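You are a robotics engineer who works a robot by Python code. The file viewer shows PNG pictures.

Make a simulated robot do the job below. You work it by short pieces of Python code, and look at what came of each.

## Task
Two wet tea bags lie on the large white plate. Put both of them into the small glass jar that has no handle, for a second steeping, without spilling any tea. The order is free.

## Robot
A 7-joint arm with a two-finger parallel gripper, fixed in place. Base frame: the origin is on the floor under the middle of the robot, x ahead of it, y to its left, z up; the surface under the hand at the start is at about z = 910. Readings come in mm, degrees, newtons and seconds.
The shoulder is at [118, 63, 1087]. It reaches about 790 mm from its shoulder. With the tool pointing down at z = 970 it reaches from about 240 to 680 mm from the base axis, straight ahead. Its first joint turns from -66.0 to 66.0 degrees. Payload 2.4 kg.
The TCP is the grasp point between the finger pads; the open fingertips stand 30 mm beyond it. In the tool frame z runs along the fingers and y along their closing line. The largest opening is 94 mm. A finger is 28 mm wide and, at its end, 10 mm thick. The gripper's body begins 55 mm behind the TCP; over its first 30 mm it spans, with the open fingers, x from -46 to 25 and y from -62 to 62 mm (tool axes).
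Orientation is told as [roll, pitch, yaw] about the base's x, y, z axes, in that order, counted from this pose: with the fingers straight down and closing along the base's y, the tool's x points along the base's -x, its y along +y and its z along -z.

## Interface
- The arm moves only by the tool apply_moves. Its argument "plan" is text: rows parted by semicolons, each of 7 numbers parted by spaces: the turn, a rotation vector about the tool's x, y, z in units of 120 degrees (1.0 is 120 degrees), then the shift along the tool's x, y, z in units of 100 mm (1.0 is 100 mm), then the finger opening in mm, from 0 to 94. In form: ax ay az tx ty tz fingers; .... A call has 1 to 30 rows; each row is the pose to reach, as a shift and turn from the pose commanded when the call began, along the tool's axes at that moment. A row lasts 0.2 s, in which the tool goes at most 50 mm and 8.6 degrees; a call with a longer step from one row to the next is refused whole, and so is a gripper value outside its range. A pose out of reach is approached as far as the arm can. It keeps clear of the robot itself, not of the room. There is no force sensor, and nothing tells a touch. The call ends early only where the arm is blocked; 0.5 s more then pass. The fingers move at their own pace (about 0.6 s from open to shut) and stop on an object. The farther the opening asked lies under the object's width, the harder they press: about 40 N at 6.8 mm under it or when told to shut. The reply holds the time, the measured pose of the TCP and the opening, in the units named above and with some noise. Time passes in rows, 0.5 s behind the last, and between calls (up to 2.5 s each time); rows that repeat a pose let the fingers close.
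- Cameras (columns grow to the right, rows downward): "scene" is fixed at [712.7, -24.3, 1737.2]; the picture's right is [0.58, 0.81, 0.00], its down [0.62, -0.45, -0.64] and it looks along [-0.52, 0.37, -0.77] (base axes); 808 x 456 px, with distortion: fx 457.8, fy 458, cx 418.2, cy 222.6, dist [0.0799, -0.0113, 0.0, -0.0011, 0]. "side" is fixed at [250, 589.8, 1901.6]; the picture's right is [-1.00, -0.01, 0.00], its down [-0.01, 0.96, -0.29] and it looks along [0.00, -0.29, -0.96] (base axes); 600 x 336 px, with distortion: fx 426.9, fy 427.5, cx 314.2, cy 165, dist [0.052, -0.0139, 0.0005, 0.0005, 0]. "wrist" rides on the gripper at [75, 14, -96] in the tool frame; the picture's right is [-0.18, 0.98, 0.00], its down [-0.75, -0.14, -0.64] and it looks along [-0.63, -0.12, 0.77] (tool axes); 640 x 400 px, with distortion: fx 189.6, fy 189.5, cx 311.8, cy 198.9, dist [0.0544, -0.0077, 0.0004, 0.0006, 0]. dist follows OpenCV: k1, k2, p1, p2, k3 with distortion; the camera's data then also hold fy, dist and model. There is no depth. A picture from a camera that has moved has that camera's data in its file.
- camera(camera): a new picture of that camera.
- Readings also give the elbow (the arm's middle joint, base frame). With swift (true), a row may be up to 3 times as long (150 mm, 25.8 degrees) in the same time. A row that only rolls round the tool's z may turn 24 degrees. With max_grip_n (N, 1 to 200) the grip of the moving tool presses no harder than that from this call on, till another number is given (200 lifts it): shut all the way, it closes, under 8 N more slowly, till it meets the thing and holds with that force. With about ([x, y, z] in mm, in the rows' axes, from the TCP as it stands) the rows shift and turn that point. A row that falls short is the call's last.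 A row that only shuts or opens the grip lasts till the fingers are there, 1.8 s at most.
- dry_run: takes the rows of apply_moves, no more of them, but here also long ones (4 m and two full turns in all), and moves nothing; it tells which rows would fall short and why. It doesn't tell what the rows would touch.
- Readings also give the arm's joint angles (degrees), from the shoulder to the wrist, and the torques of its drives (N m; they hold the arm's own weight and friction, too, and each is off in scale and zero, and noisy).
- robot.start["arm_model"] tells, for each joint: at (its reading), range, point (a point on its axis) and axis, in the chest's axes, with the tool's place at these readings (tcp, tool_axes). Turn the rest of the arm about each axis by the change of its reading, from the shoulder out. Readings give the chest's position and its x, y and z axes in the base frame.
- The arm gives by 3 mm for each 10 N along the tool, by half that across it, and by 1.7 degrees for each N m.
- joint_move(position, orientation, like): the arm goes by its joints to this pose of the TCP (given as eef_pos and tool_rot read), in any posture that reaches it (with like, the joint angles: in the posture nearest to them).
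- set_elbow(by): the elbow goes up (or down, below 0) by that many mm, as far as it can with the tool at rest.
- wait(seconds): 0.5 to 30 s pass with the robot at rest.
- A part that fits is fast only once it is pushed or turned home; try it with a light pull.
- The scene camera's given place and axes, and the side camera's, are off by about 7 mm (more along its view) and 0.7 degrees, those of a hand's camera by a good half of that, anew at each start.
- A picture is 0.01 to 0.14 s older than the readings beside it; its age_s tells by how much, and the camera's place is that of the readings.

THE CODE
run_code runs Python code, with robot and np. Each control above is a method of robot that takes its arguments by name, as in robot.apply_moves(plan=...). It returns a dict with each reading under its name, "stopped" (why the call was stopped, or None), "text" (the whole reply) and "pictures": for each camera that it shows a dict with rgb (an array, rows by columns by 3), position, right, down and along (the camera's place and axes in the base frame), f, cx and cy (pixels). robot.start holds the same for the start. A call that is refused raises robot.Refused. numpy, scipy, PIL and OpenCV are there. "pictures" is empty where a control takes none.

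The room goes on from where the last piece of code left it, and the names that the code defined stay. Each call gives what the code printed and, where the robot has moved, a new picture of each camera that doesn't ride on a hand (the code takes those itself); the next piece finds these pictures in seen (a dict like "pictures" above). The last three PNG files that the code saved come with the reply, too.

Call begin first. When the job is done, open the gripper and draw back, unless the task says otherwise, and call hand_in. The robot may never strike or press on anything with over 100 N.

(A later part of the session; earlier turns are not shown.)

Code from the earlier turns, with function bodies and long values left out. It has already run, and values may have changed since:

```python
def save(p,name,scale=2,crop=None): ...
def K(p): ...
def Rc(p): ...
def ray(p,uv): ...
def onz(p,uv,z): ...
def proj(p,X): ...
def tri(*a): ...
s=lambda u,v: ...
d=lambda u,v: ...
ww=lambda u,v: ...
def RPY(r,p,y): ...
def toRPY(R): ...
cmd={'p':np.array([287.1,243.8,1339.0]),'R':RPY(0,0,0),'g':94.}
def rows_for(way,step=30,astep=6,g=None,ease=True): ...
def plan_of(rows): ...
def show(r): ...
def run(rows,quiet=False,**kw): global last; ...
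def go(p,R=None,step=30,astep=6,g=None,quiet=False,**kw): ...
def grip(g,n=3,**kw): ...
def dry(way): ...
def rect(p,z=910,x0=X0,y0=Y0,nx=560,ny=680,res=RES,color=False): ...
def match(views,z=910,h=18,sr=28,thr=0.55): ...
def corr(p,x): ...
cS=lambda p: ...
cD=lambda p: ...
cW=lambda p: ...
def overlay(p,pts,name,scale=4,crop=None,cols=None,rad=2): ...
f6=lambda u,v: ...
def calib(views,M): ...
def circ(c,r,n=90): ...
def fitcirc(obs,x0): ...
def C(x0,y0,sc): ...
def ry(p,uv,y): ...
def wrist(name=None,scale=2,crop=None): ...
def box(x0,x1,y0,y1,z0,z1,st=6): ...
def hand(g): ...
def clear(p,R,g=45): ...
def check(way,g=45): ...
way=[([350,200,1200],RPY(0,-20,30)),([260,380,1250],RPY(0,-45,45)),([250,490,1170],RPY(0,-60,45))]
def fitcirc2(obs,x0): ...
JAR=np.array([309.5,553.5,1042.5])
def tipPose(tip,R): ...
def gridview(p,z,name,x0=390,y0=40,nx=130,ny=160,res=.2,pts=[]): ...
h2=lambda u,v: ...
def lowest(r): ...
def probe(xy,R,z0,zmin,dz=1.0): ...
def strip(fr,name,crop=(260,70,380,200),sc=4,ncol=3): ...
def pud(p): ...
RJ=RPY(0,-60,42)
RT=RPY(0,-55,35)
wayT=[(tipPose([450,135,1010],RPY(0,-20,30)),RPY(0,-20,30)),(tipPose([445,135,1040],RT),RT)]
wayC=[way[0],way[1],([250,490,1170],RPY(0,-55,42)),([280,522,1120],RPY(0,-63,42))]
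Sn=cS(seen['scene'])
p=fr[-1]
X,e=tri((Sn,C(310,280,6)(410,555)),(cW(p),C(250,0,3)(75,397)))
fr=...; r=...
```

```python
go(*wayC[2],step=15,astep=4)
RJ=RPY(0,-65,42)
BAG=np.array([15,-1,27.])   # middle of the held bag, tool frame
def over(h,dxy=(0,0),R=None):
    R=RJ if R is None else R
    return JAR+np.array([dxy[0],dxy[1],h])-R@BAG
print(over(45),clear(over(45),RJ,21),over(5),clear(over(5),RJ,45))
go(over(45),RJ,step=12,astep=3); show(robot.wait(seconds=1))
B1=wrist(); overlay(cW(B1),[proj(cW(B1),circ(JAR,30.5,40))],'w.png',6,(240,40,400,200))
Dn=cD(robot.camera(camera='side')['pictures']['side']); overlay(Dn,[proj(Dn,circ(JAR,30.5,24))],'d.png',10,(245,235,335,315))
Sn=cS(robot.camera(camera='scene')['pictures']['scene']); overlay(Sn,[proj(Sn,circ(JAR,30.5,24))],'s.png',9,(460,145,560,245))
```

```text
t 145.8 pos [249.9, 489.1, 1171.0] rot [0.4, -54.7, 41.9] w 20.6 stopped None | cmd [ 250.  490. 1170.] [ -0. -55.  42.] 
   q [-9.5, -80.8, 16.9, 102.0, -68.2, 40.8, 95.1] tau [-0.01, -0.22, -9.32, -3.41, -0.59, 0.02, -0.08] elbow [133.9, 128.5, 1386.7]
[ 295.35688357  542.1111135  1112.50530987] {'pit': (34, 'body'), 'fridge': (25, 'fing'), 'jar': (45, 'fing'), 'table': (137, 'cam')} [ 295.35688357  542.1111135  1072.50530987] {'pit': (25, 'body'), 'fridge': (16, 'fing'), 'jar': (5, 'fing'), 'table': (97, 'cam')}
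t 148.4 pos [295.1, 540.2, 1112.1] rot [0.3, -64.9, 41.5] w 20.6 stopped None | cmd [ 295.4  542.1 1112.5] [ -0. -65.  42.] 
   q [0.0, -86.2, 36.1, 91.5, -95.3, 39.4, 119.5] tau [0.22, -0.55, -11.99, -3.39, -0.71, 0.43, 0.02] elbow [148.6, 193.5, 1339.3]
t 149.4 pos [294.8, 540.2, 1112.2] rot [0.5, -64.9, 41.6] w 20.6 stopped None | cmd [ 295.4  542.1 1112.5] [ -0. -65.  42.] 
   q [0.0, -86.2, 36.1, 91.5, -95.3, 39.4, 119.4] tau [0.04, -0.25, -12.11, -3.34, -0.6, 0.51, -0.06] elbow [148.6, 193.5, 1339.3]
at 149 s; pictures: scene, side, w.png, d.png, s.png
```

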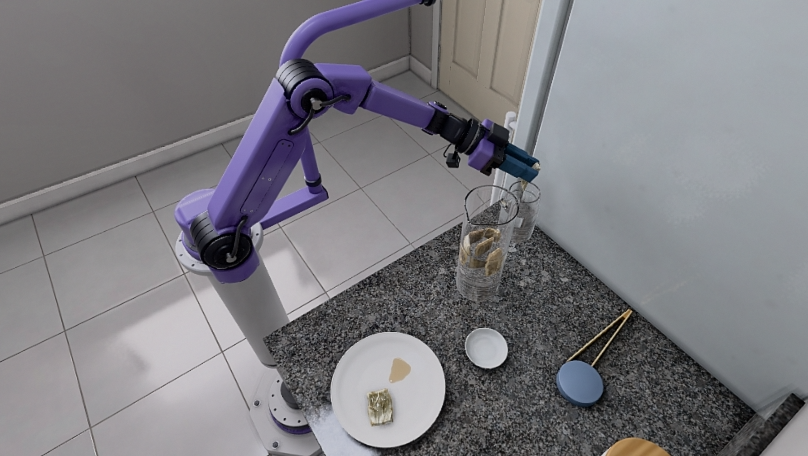

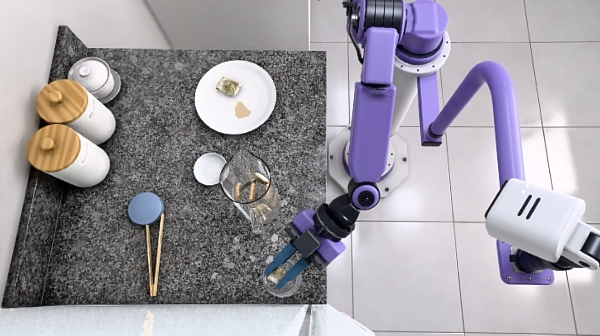

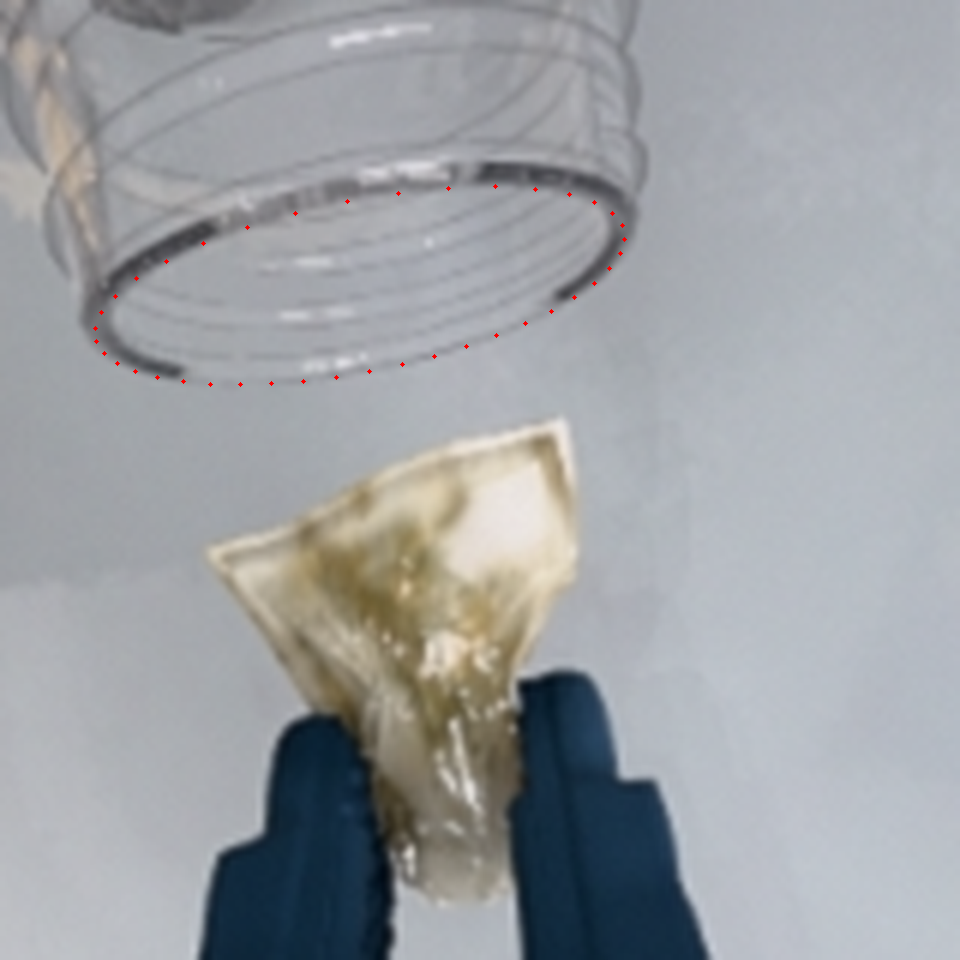

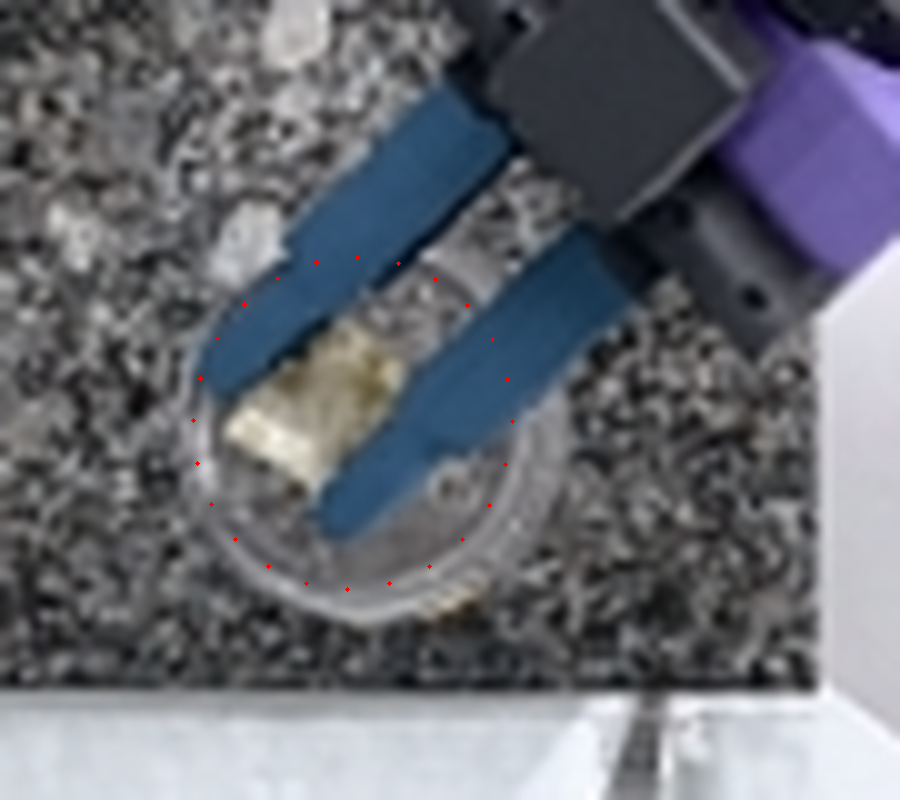

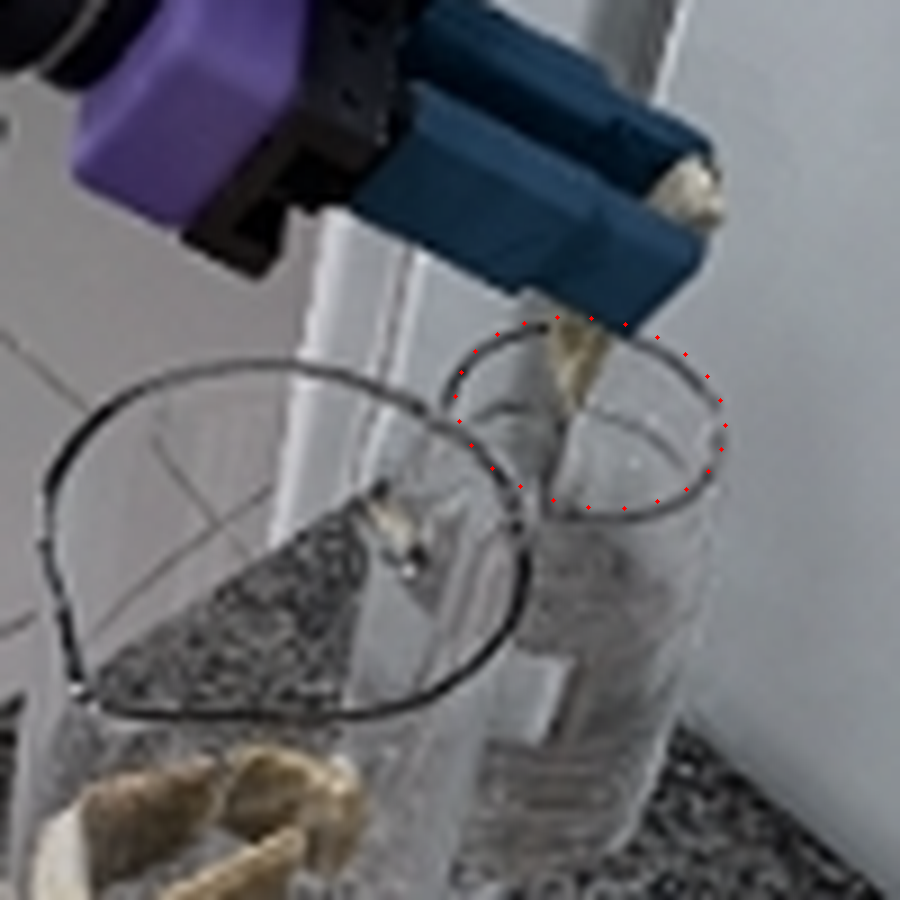

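```python
X,e=tri((Sn,C(460,145,9)(575,408)),(cW(B1),C(240,40,6)(208,552))); print('corner',X-JAR,e,'tool',(B1['tR'].T@(X-B1['tp'])).round(1))
print('other corner',onz(cW(B1),C(240,40,6)(565,420),X[2]-1)-JAR)
go(over(22,(0,1)),RJ,step=6); 
go(over(6,(0,1)),RJ,step=4); show(robot.wait(seconds=1))
def look3(crop=(240,40,400,200)):
    global Dn,Sn
    B=wrist(); overlay(cW(B),[proj(cW(B),circ(JAR,30.5,20))],'w.png',5,crop)
    Dn=cD(robot.camera(camera='side')['pictures']['side']); overlay(Dn,[],'d.png',8,(245,235,335,315))
    Sn=cS(robot.camera(camera='scene')['pictures']['scene']); overlay(Sn,[],'s.png',8,(460,150,560,255))
    return B
B2=look3()
```

```text
corner [ 11.1 -20.9  23.3] [0.4, 0.4] tool [ 36.5 -23.4  32. ]
other corner [-40.05332821  -9.49127773  22.3       ]
t 151.0 pos [295.2, 541.9, 1088.8] rot [0.4, -64.9, 41.5] w 20.6 stopped None | cmd [ 295.4  543.1 1089.5] [ -0. -65.  42.] 
   q [1.3, -87.5, 39.4, 91.2, -98.9, 39.7, 124.2] tau [0.36, -0.67, -12.2, -3.01, -0.72, 0.71, 0.03] elbow [147.6, 201.5, 1326.2]
t 152.6 pos [295.5, 543.5, 1073.7] rot [0.3, -64.9, 41.6] w 20.6 stopped None | cmd [ 295.4  543.1 1073.5] [ -0. -65.  42.] 
   q [2.3, -88.5, 41.6, 91.1, -101.2, 40.2, 127.3] tau [0.13, -0.53, -12.34, -3.39, -0.63, 0.67, 0.02] elbow [148.2, 208.7, 1320.3]
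t 153.6 pos [295.5, 543.5, 1073.8] rot [0.4, -64.8, 41.6] w 20.6 stopped None | cmd [ 295.4  543.1 1073.5] [ -0. -65.  42.] 
   q [2.3, -88.5, 41.6, 91.1, -101.2, 40.2, 127.3] tau [0.0, -0.24, -12.58, -3.11, -0.55, 0.65, -0.04] elbow [148.2, 208.7, 1320.3]
at 154 s; pictures: scene, side, w.png, d.png, s.png
```

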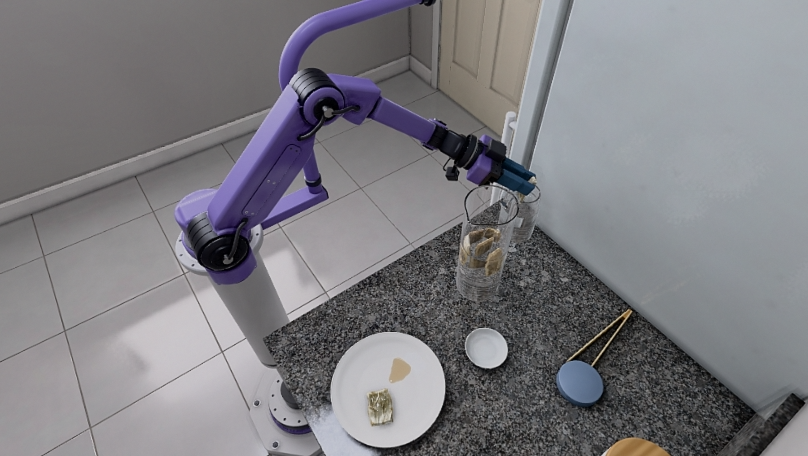

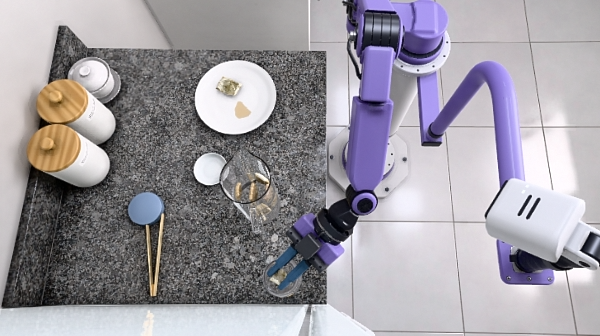

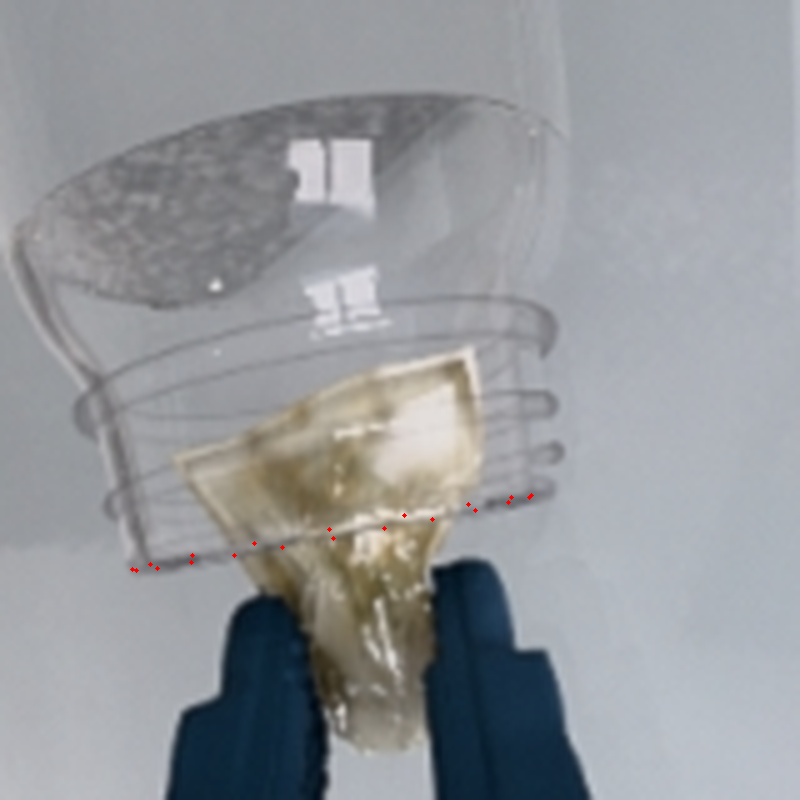

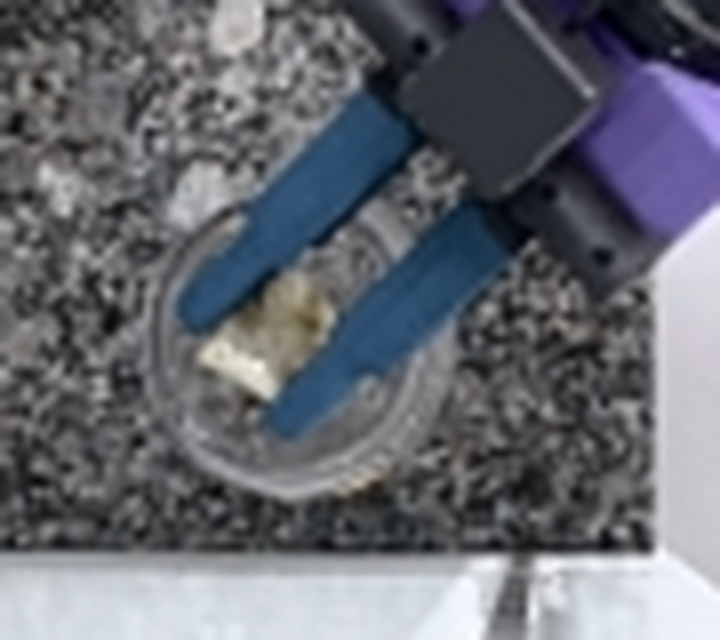

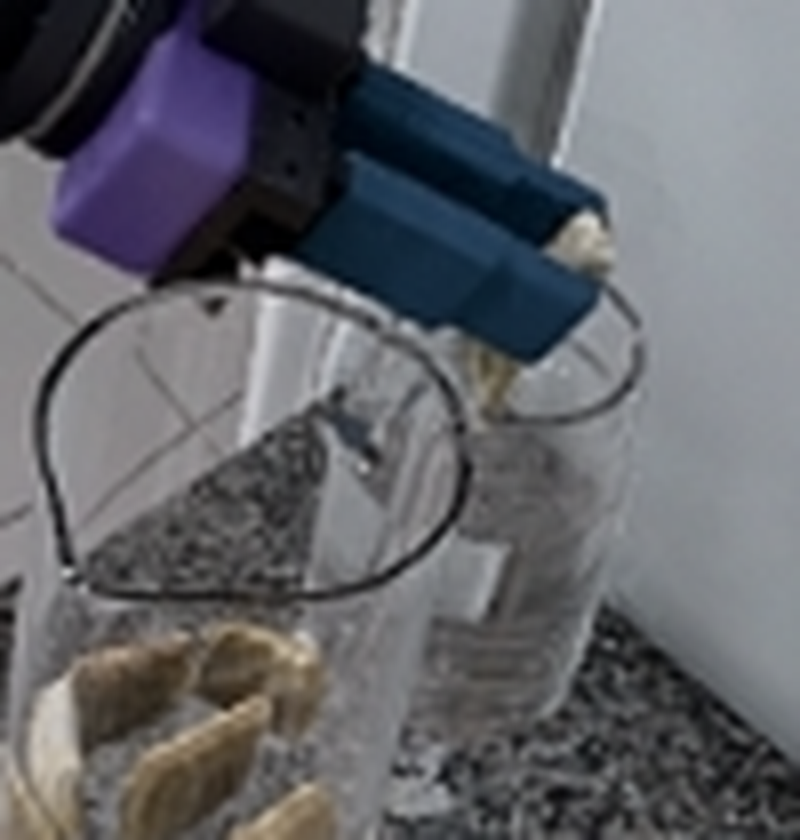

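```python
go(over(4,(0,1)),RJ,step=2,quiet=True)
fr=[]
for g in (26,31,36,42,47):
    grip(g,n=2,quiet=True); fr.append(wrist())
show(robot.wait(seconds=1.5)); fr.append(wrist())
B3=look3((230,0,400,200)); strip(fr,'w.png',(230,0,400,200),3)
```

```text
t 160.5 pos [295.4, 543.7, 1069.7] rot [0.4, -64.9, 41.5] w 46.9 stopped None | cmd [ 295.4  543.1 1071.5] [ -0. -65.  42.] 
   q [2.3, -88.5, 42.0, 90.8, -101.5, 40.2, 127.6] tau [0.0, -0.31, -12.45, -3.15, -0.54, 0.62, -0.03] elbow [149.5, 208.1, 1319.3]
at 161 s; pictures: scene, side, d.png, s.png, w.png
```

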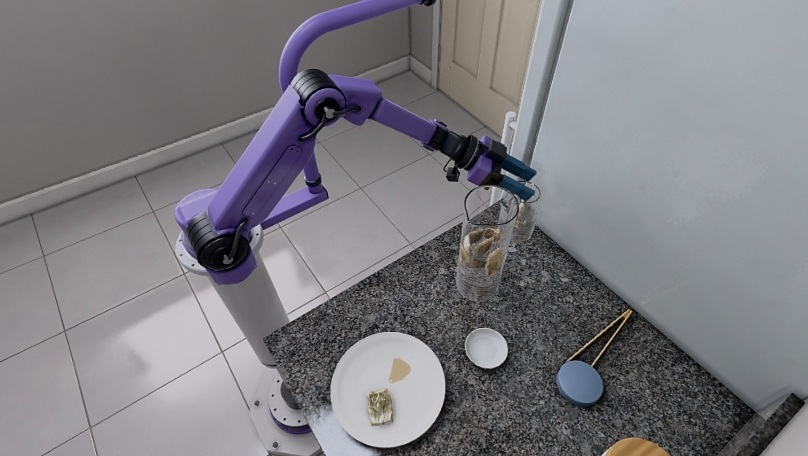

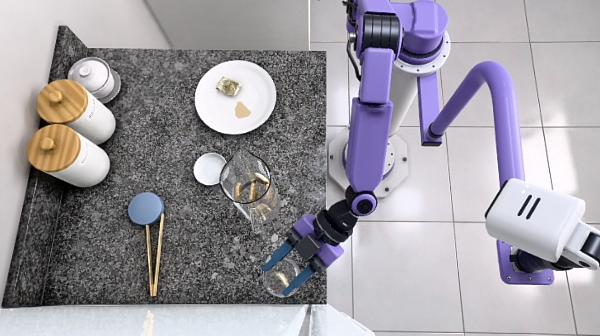

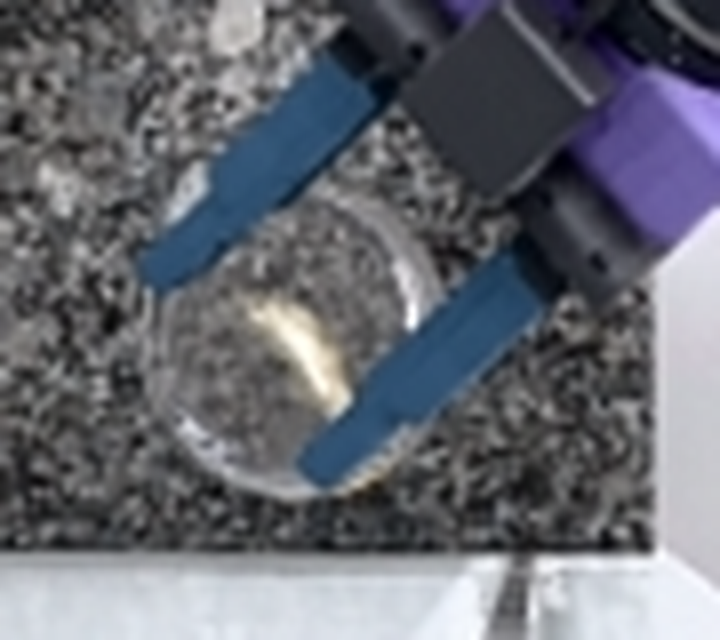

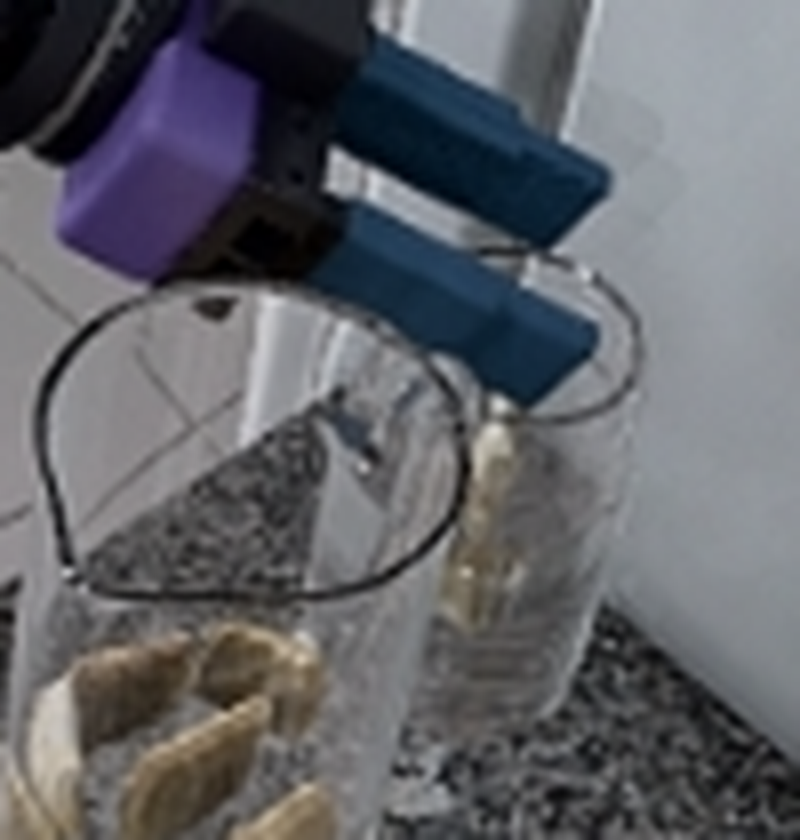

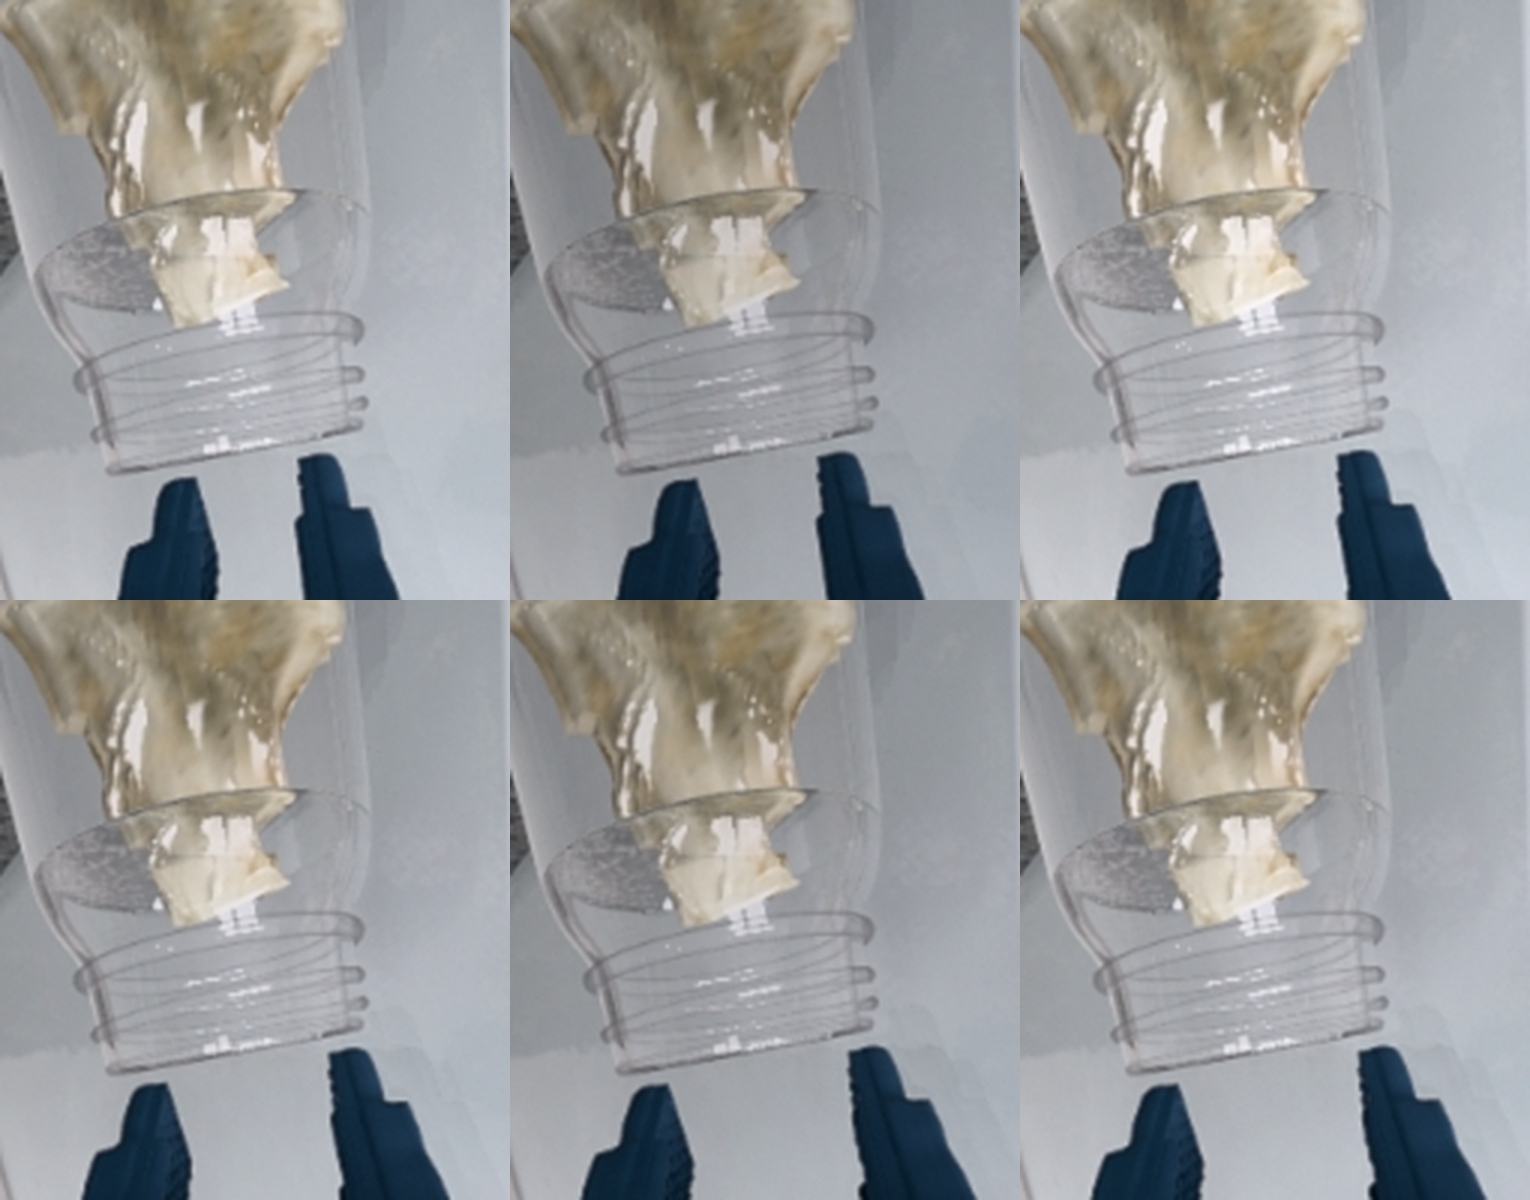

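```python
go(over(45),RJ,step=10,quiet=True)
RB=RPY(0,2,-24)
back=[wayC[2],wayC[1],wayC[0],([440,120,1060],RPY(0,0,0)),(tipPose([470,84,952],RB),RB)]
check(back,47); r=dry(back)
if 'every row' in r['text']:
    for wv in back[:-1]: go(*wv,step=25,quiet=True)
    go(*back[-1],step=20,g=51); show(robot.wait(seconds=1))
    P1=wrist('w.png',4,(200,60,440,240))
    tipB=np.array([[x,y,30] for x in(-14,14) for y in(-35.5,-25.5,25.5,35.5)])@RB.T+cmd['p']
    gridview(cW(P1),920,'g.png',x0=400,y0=20,pts=tipB)
```

```text
{'pit': (37, 'body', [294.0, 540.0, 1115.0]), 'fridge': (17, 'fing', [294.0, 540.0, 1115.0]), 'jar': (47, 'fing', [294.0, 540.0, 1115.0]), 'table': (42, 'fing', [471.0, 84.0, 982.0])}
every row is in reach
t 172.5 pos [471.7, 82.8, 982.0] rot [0.2, 1.9, -24.0] w 50.8 stopped None | cmd [471.   83.6 982. ] [  0.   2. -24.] 
   q [28.0, -49.7, 32.4, 102.6, 2.2, 46.3, 44.2] tau [-0.09, -0.24, -10.64, -2.18, -0.04, -0.04, 0.01] elbow [281.0, 0.5, 1351.4]
t 173.5 pos [471.5, 82.8, 982.3] rot [0.1, 2.0, -23.9] w 50.8 stopped None | cmd [471.   83.6 982. ] [  0.   2. -24.] 
   q [28.0, -49.7, 32.3, 102.7, 2.1, 46.3, 44.2] tau [-0.02, -0.28, -10.23, -2.38, 0.08, 0.05, -0.06] elbow [281.0, 0.5, 1351.4]
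at 174 s; pictures: scene, side, w.png, g.png
```

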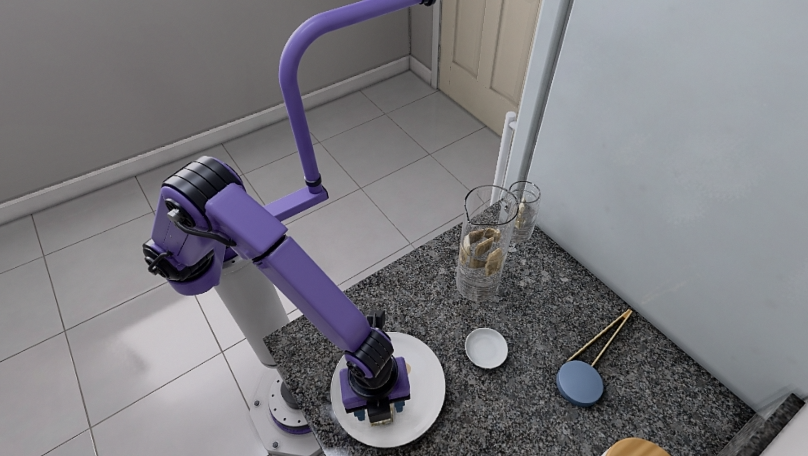

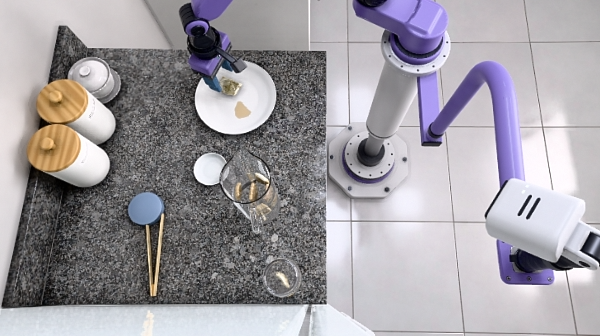

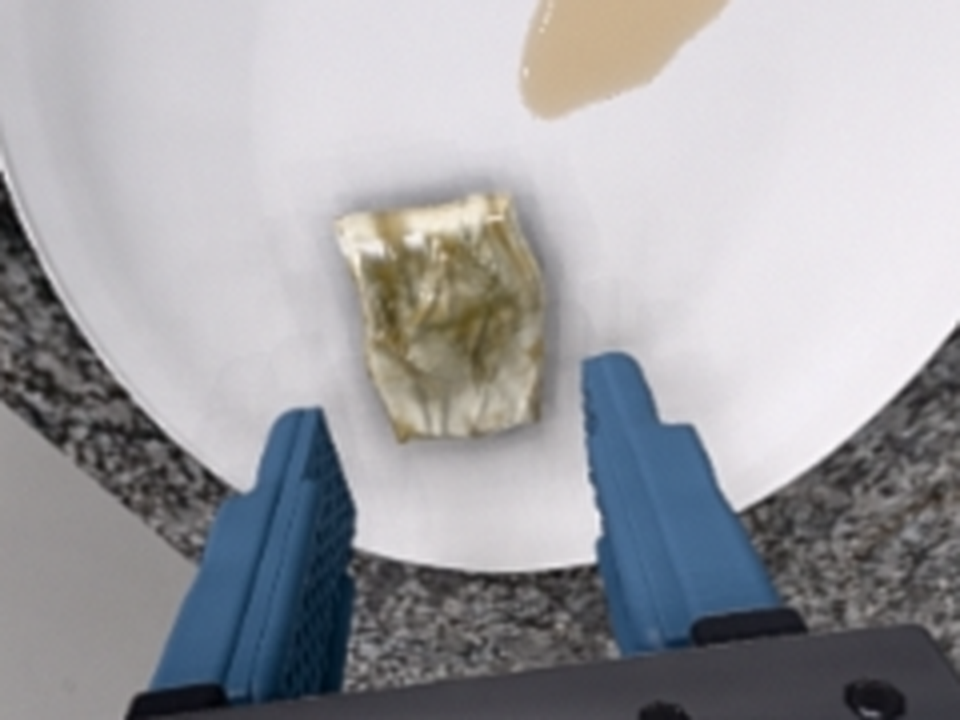

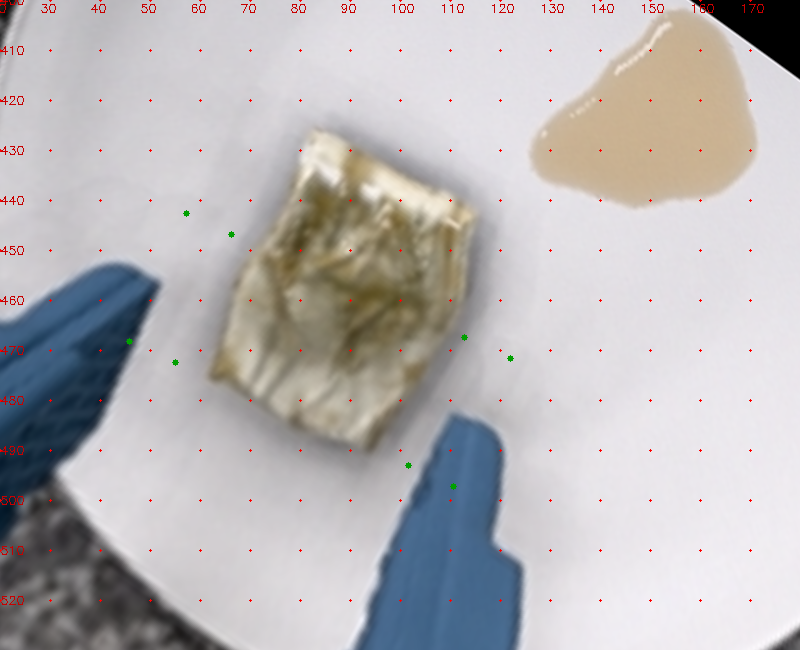

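```python
go(tipPose([470.7,84.5,930],RB),RB,step=8,g=48,quiet=True)
zB=probe((470.7,84.5),RB,925,917.5)
P2=wrist('w.png',5,(220,80,420,230)); print(P2['tp'])
```

```text
925 [470.9, 86.2, 954.6] [0.2, 2.1, -23.9] 924.0 [ 1.000e-02 -2.700e-01 -1.039e+01 -2.120e+00  6.000e-02  4.000e-02 -5.000e-02]
924.0 [471.4, 84.7, 953.1] [0.2, 2.1, -23.9] 922.5 [ -0.06  -0.3  -10.45  -2.2    0.05   0.05  -0.05]
923.0 [472.0, 83.9, 952.9] [0.2, 2.1, -23.9] 922.3 [  0.06  -0.24 -10.43  -2.16   0.04   0.04  -0.06]
922.0 [471.3, 83.8, 952.2] [0.1, 2.1, -24.1] 921.7 [ 1.000e-02 -3.200e-01 -1.041e+01 -2.150e+00  5.000e-02  4.000e-02 -4.000e-02]
921.0 [471.1, 84.1, 951.7] [0.2, 2.0, -23.9] 921.1 [-0.05  0.4  -8.71 -1.71 -0.05  0.22  0.03]
touch
[471.56298946  84.06362978 952.71088668]
at 182 s; pictures: scene, side, w.png
```

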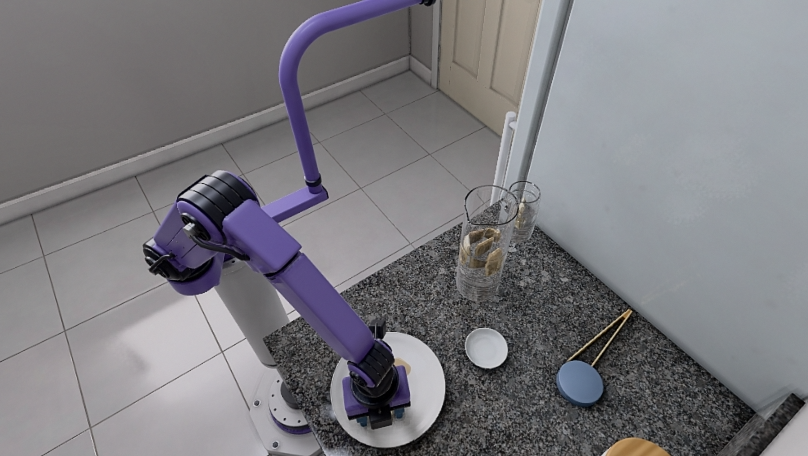

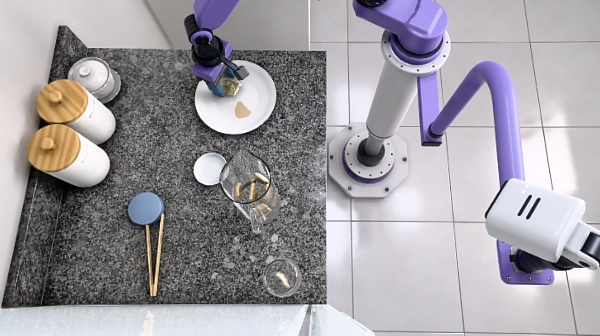

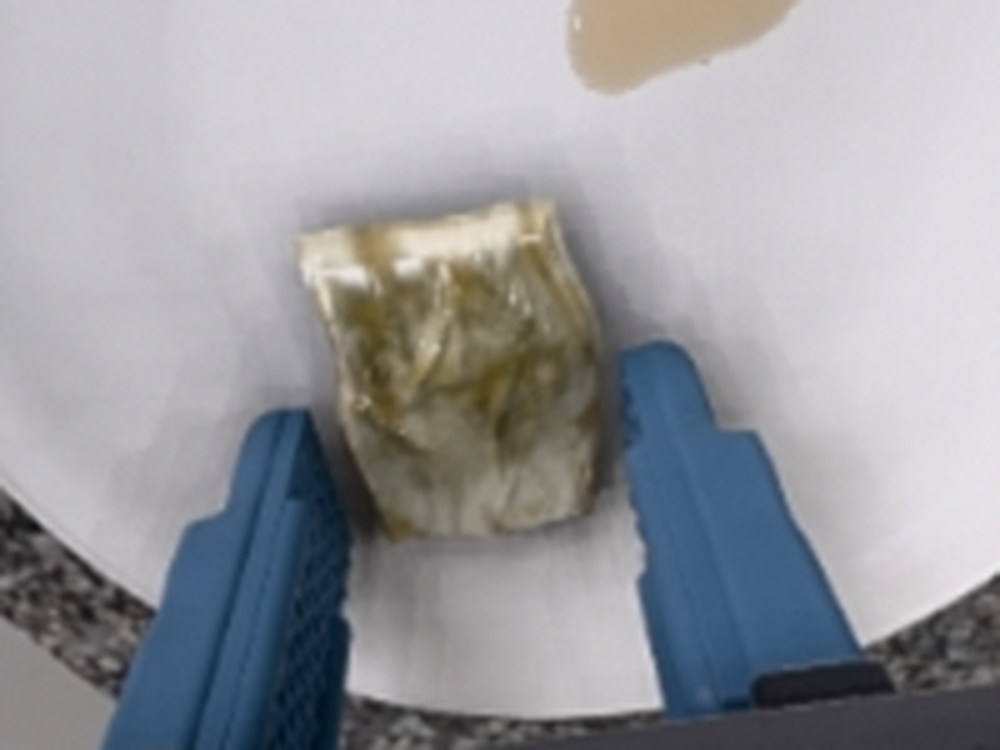

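```python
go(tipPose([470.7,84.5,965],RB),RB,step=10,quiet=True)
RB2=RPY(0,2,156)
wv=[(tipPose([455,92,985],RPY(0,0,66)),RPY(0,0,66)),(tipPose([446.5,94.5,955],RB2),RB2)]
r=dry(wv)
if 'every row' in r['text']:
    go(*wv[0],astep=8,g=50,quiet=True); go(*wv[1],astep=8); show(robot.wait(seconds=1))
    P3=wrist('w.png',4,(200,60,440,240))
    tipB=np.array([[x,y,30] for x in(-14,14) for y in(-35,-25,25,35)])@RB2.T+cmd['p']
    gridview(cW(P3),920,'g.png',x0=400,y0=20,pts=tipB); print(P3['tp'])
```

```text
every row is in reach
t 191.0 pos [447.0, 94.3, 984.4] rot [-0.2, 1.9, 156.4] w 49.7 stopped None | cmd [445.5  94.9 985. ] [  0.   2. 156.] 
   q [37.4, -65.5, 30.8, 105.1, -2.2, 43.0, -126.6] tau [-0.39, -0.22, -9.84, -2.67, 0.03, 0.02, 0.02] elbow [255.2, 0.2, 1356.1]
t 192.0 pos [447.2, 94.8, 984.5] rot [0.1, 1.8, 156.2] w 49.7 stopped None | cmd [445.5  94.9 985. ] [  0.   2. 156.] 
   q [37.3, -65.5, 30.8, 105.0, -2.2, 43.1, -126.4] tau [0.08, -0.26, -10.06, -2.36, -0.03, -0.03, -0.06] elbow [255.2, 0.2, 1356.1]
[444.84326556  94.91081586 985.07600592]
at 192 s; pictures: scene, side, w.png, g.png
```

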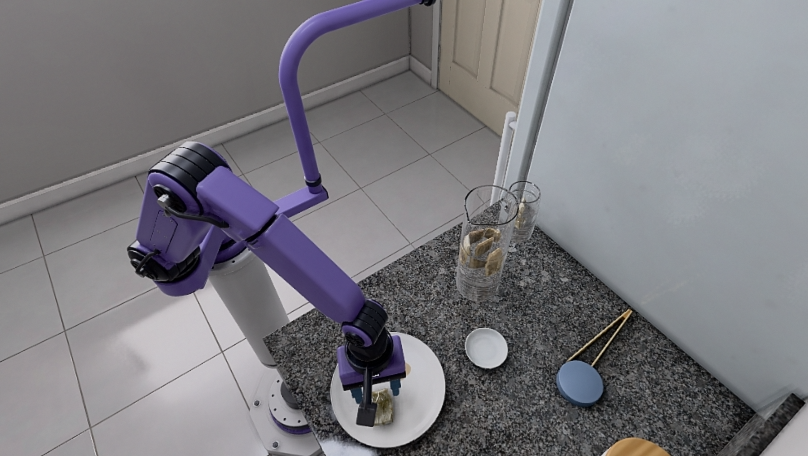

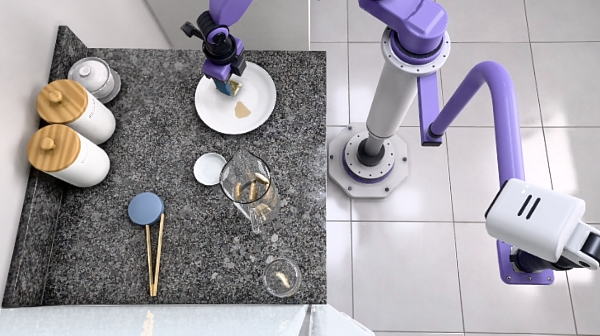

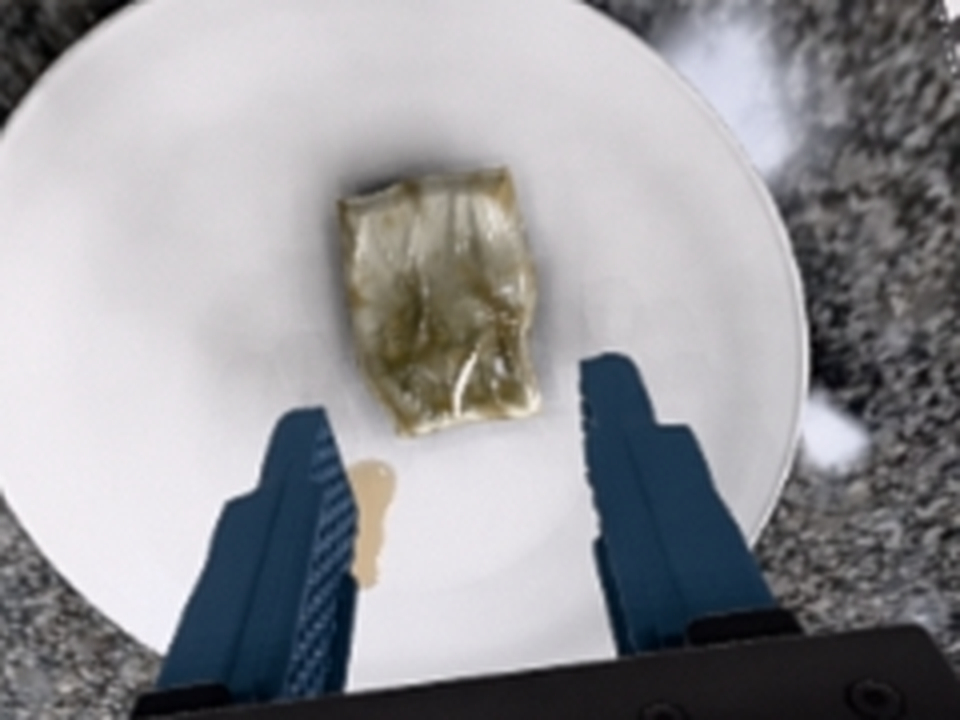

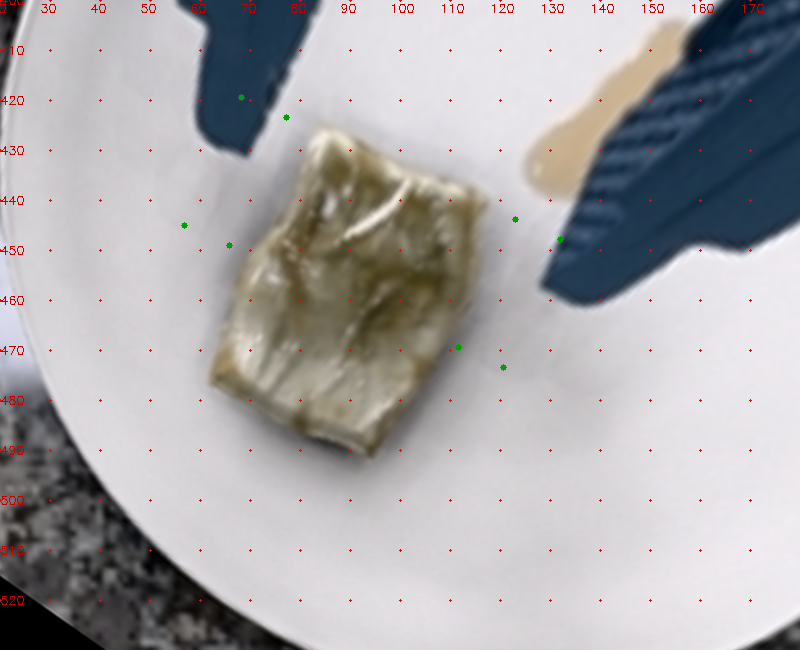

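```python
go(tipPose([446.3,95,926],RB2),RB2,step=8,quiet=True)
zB=probe((446.3,95),RB2,920,916)
r=robot.wait(seconds=.5)
P4=wrist('w.png',5,(220,80,420,230)); print(P4['tp'])
```

```text
920 [445.8, 94.4, 950.9] [0.2, 1.8, 156.2] 920.4 [ 7.000e-02 -2.600e-01 -1.056e+01 -2.150e+00 -2.000e-02 -1.000e-02 -6.000e-02]
919.0 [446.0, 95.7, 950.0] [0.2, 1.8, 156.2] 919.5 [ -0.02  -0.36 -10.4   -2.12  -0.03  -0.04  -0.04]
918.0 [445.3, 95.0, 948.5] [0.2, 1.8, 156.2] 918.0 [ 9.000e-02 -3.200e-01 -1.044e+01 -2.090e+00 -1.000e-02 -2.000e-02 -6.000e-02]
917.0 [445.7, 95.8, 946.5] [0.1, 1.7, 156.2] 916.0 [-0.02 -0.36 -9.64 -1.88  0.01  0.   -0.05]
touch
[446.30342905  95.18205203 947.04720556]
at 197 s; pictures: scene, side, w.png
```

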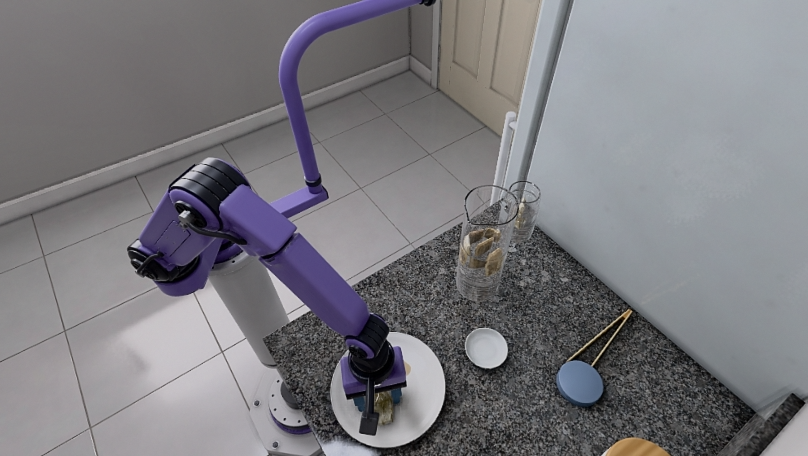

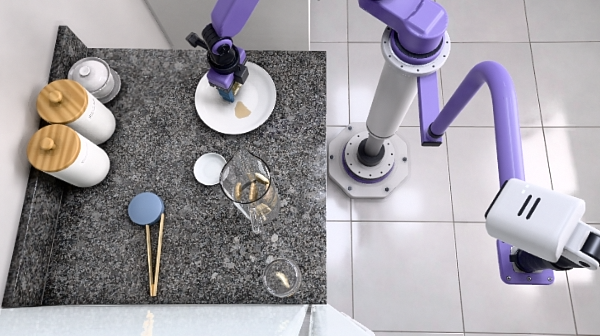

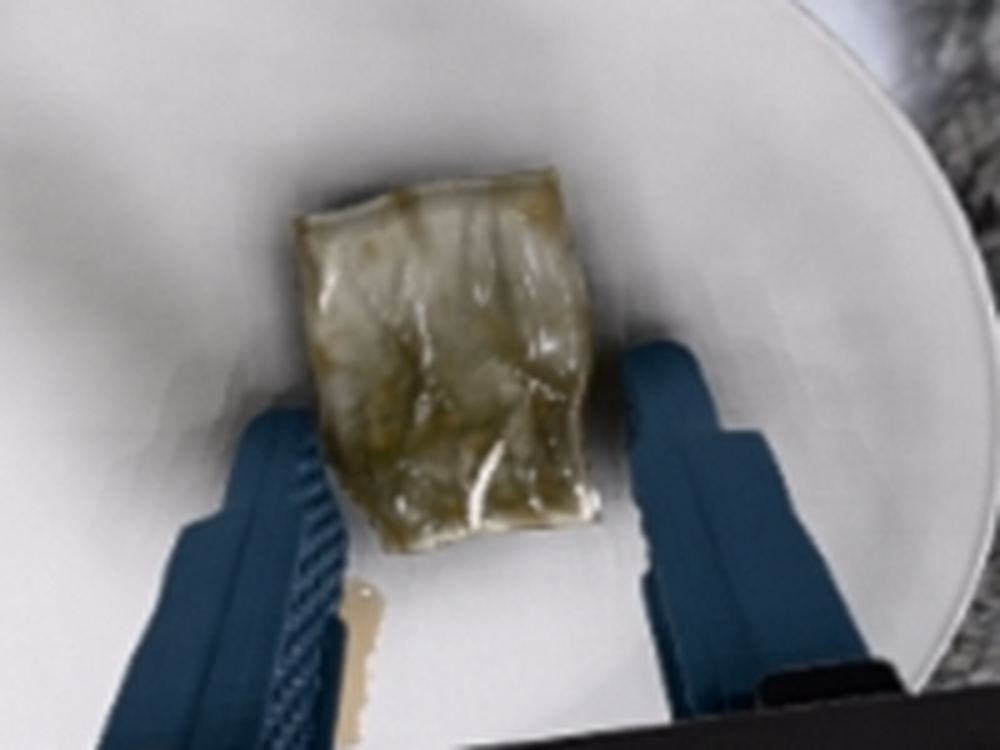

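```python
go(tipPose([446.3,95.3,917.7],RB2),RB2,quiet=True)
fr=[]
grip(38,n=3,max_grip_n=1.5); fr.append(wrist())
grip(30,n=3,max_grip_n=1.5); show(robot.wait(seconds=.5)); fr.append(wrist())
go(cmd['p']+[0,0,12],step=4); robot.wait(seconds=1); fr.append(wrist())
strip(fr,'w.png',(250,80,380,210),4)
save(robot.camera(camera='scene')['pictures']['scene'],'s.png',8,(330,350,450,456))
```

```text
t 200.2 pos [445.9, 94.9, 946.8] rot [0.2, 1.7, 156.2] w 39.6 stopped None | cmd [445.3  95.7 947.7] [  0.   2. 156.] 
   q [37.2, -65.5, 35.7, 106.3, -2.5, 36.9, -125.9] tau [0.01, -0.14, -10.26, -2.12, 0.0, -0.03, -0.05] elbow [274.4, 9.1, 1341.6]
t 202.3 pos [445.8, 94.9, 946.8] rot [0.2, 1.7, 156.2] w 33.0 stopped None | cmd [445.3  95.7 947.7] [  0.   2. 156.] 
   q [37.2, -65.5, 35.7, 106.3, -2.5, 36.9, -125.9] tau [-0.01, -0.31, -10.38, -2.09, 0.0, -0.03, -0.05] elbow [274.4, 9.1, 1341.6]
t 202.8 pos [445.8, 94.9, 946.8] rot [0.2, 1.7, 156.2] w 28.6 stopped None | cmd [445.3  95.7 947.7] [  0.   2. 156.] 
   q [37.2, -65.5, 35.7, 106.3, -2.5, 36.9, -125.9] tau [0.01, -0.24, -10.35, -2.12, -0.01, -0.02, -0.05] elbow [274.4, 9.1, 1341.6]
t 204.1 pos [444.7, 94.5, 958.6] rot [0.1, 1.8, 156.2] w 28.6 stopped None | cmd [445.3  95.7 959.7] [  0.   2. 156.] 
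   q [37.1, -65.3, 33.8, 106.3, -2.4, 38.7, -126.1] tau [0.17, -0.29, -10.3, -2.04, 0.0, 0.0, -0.08] elbow [268.3, 6.7, 1347.4]
at 205 s; pictures: scene, side, w.png, s.png
```

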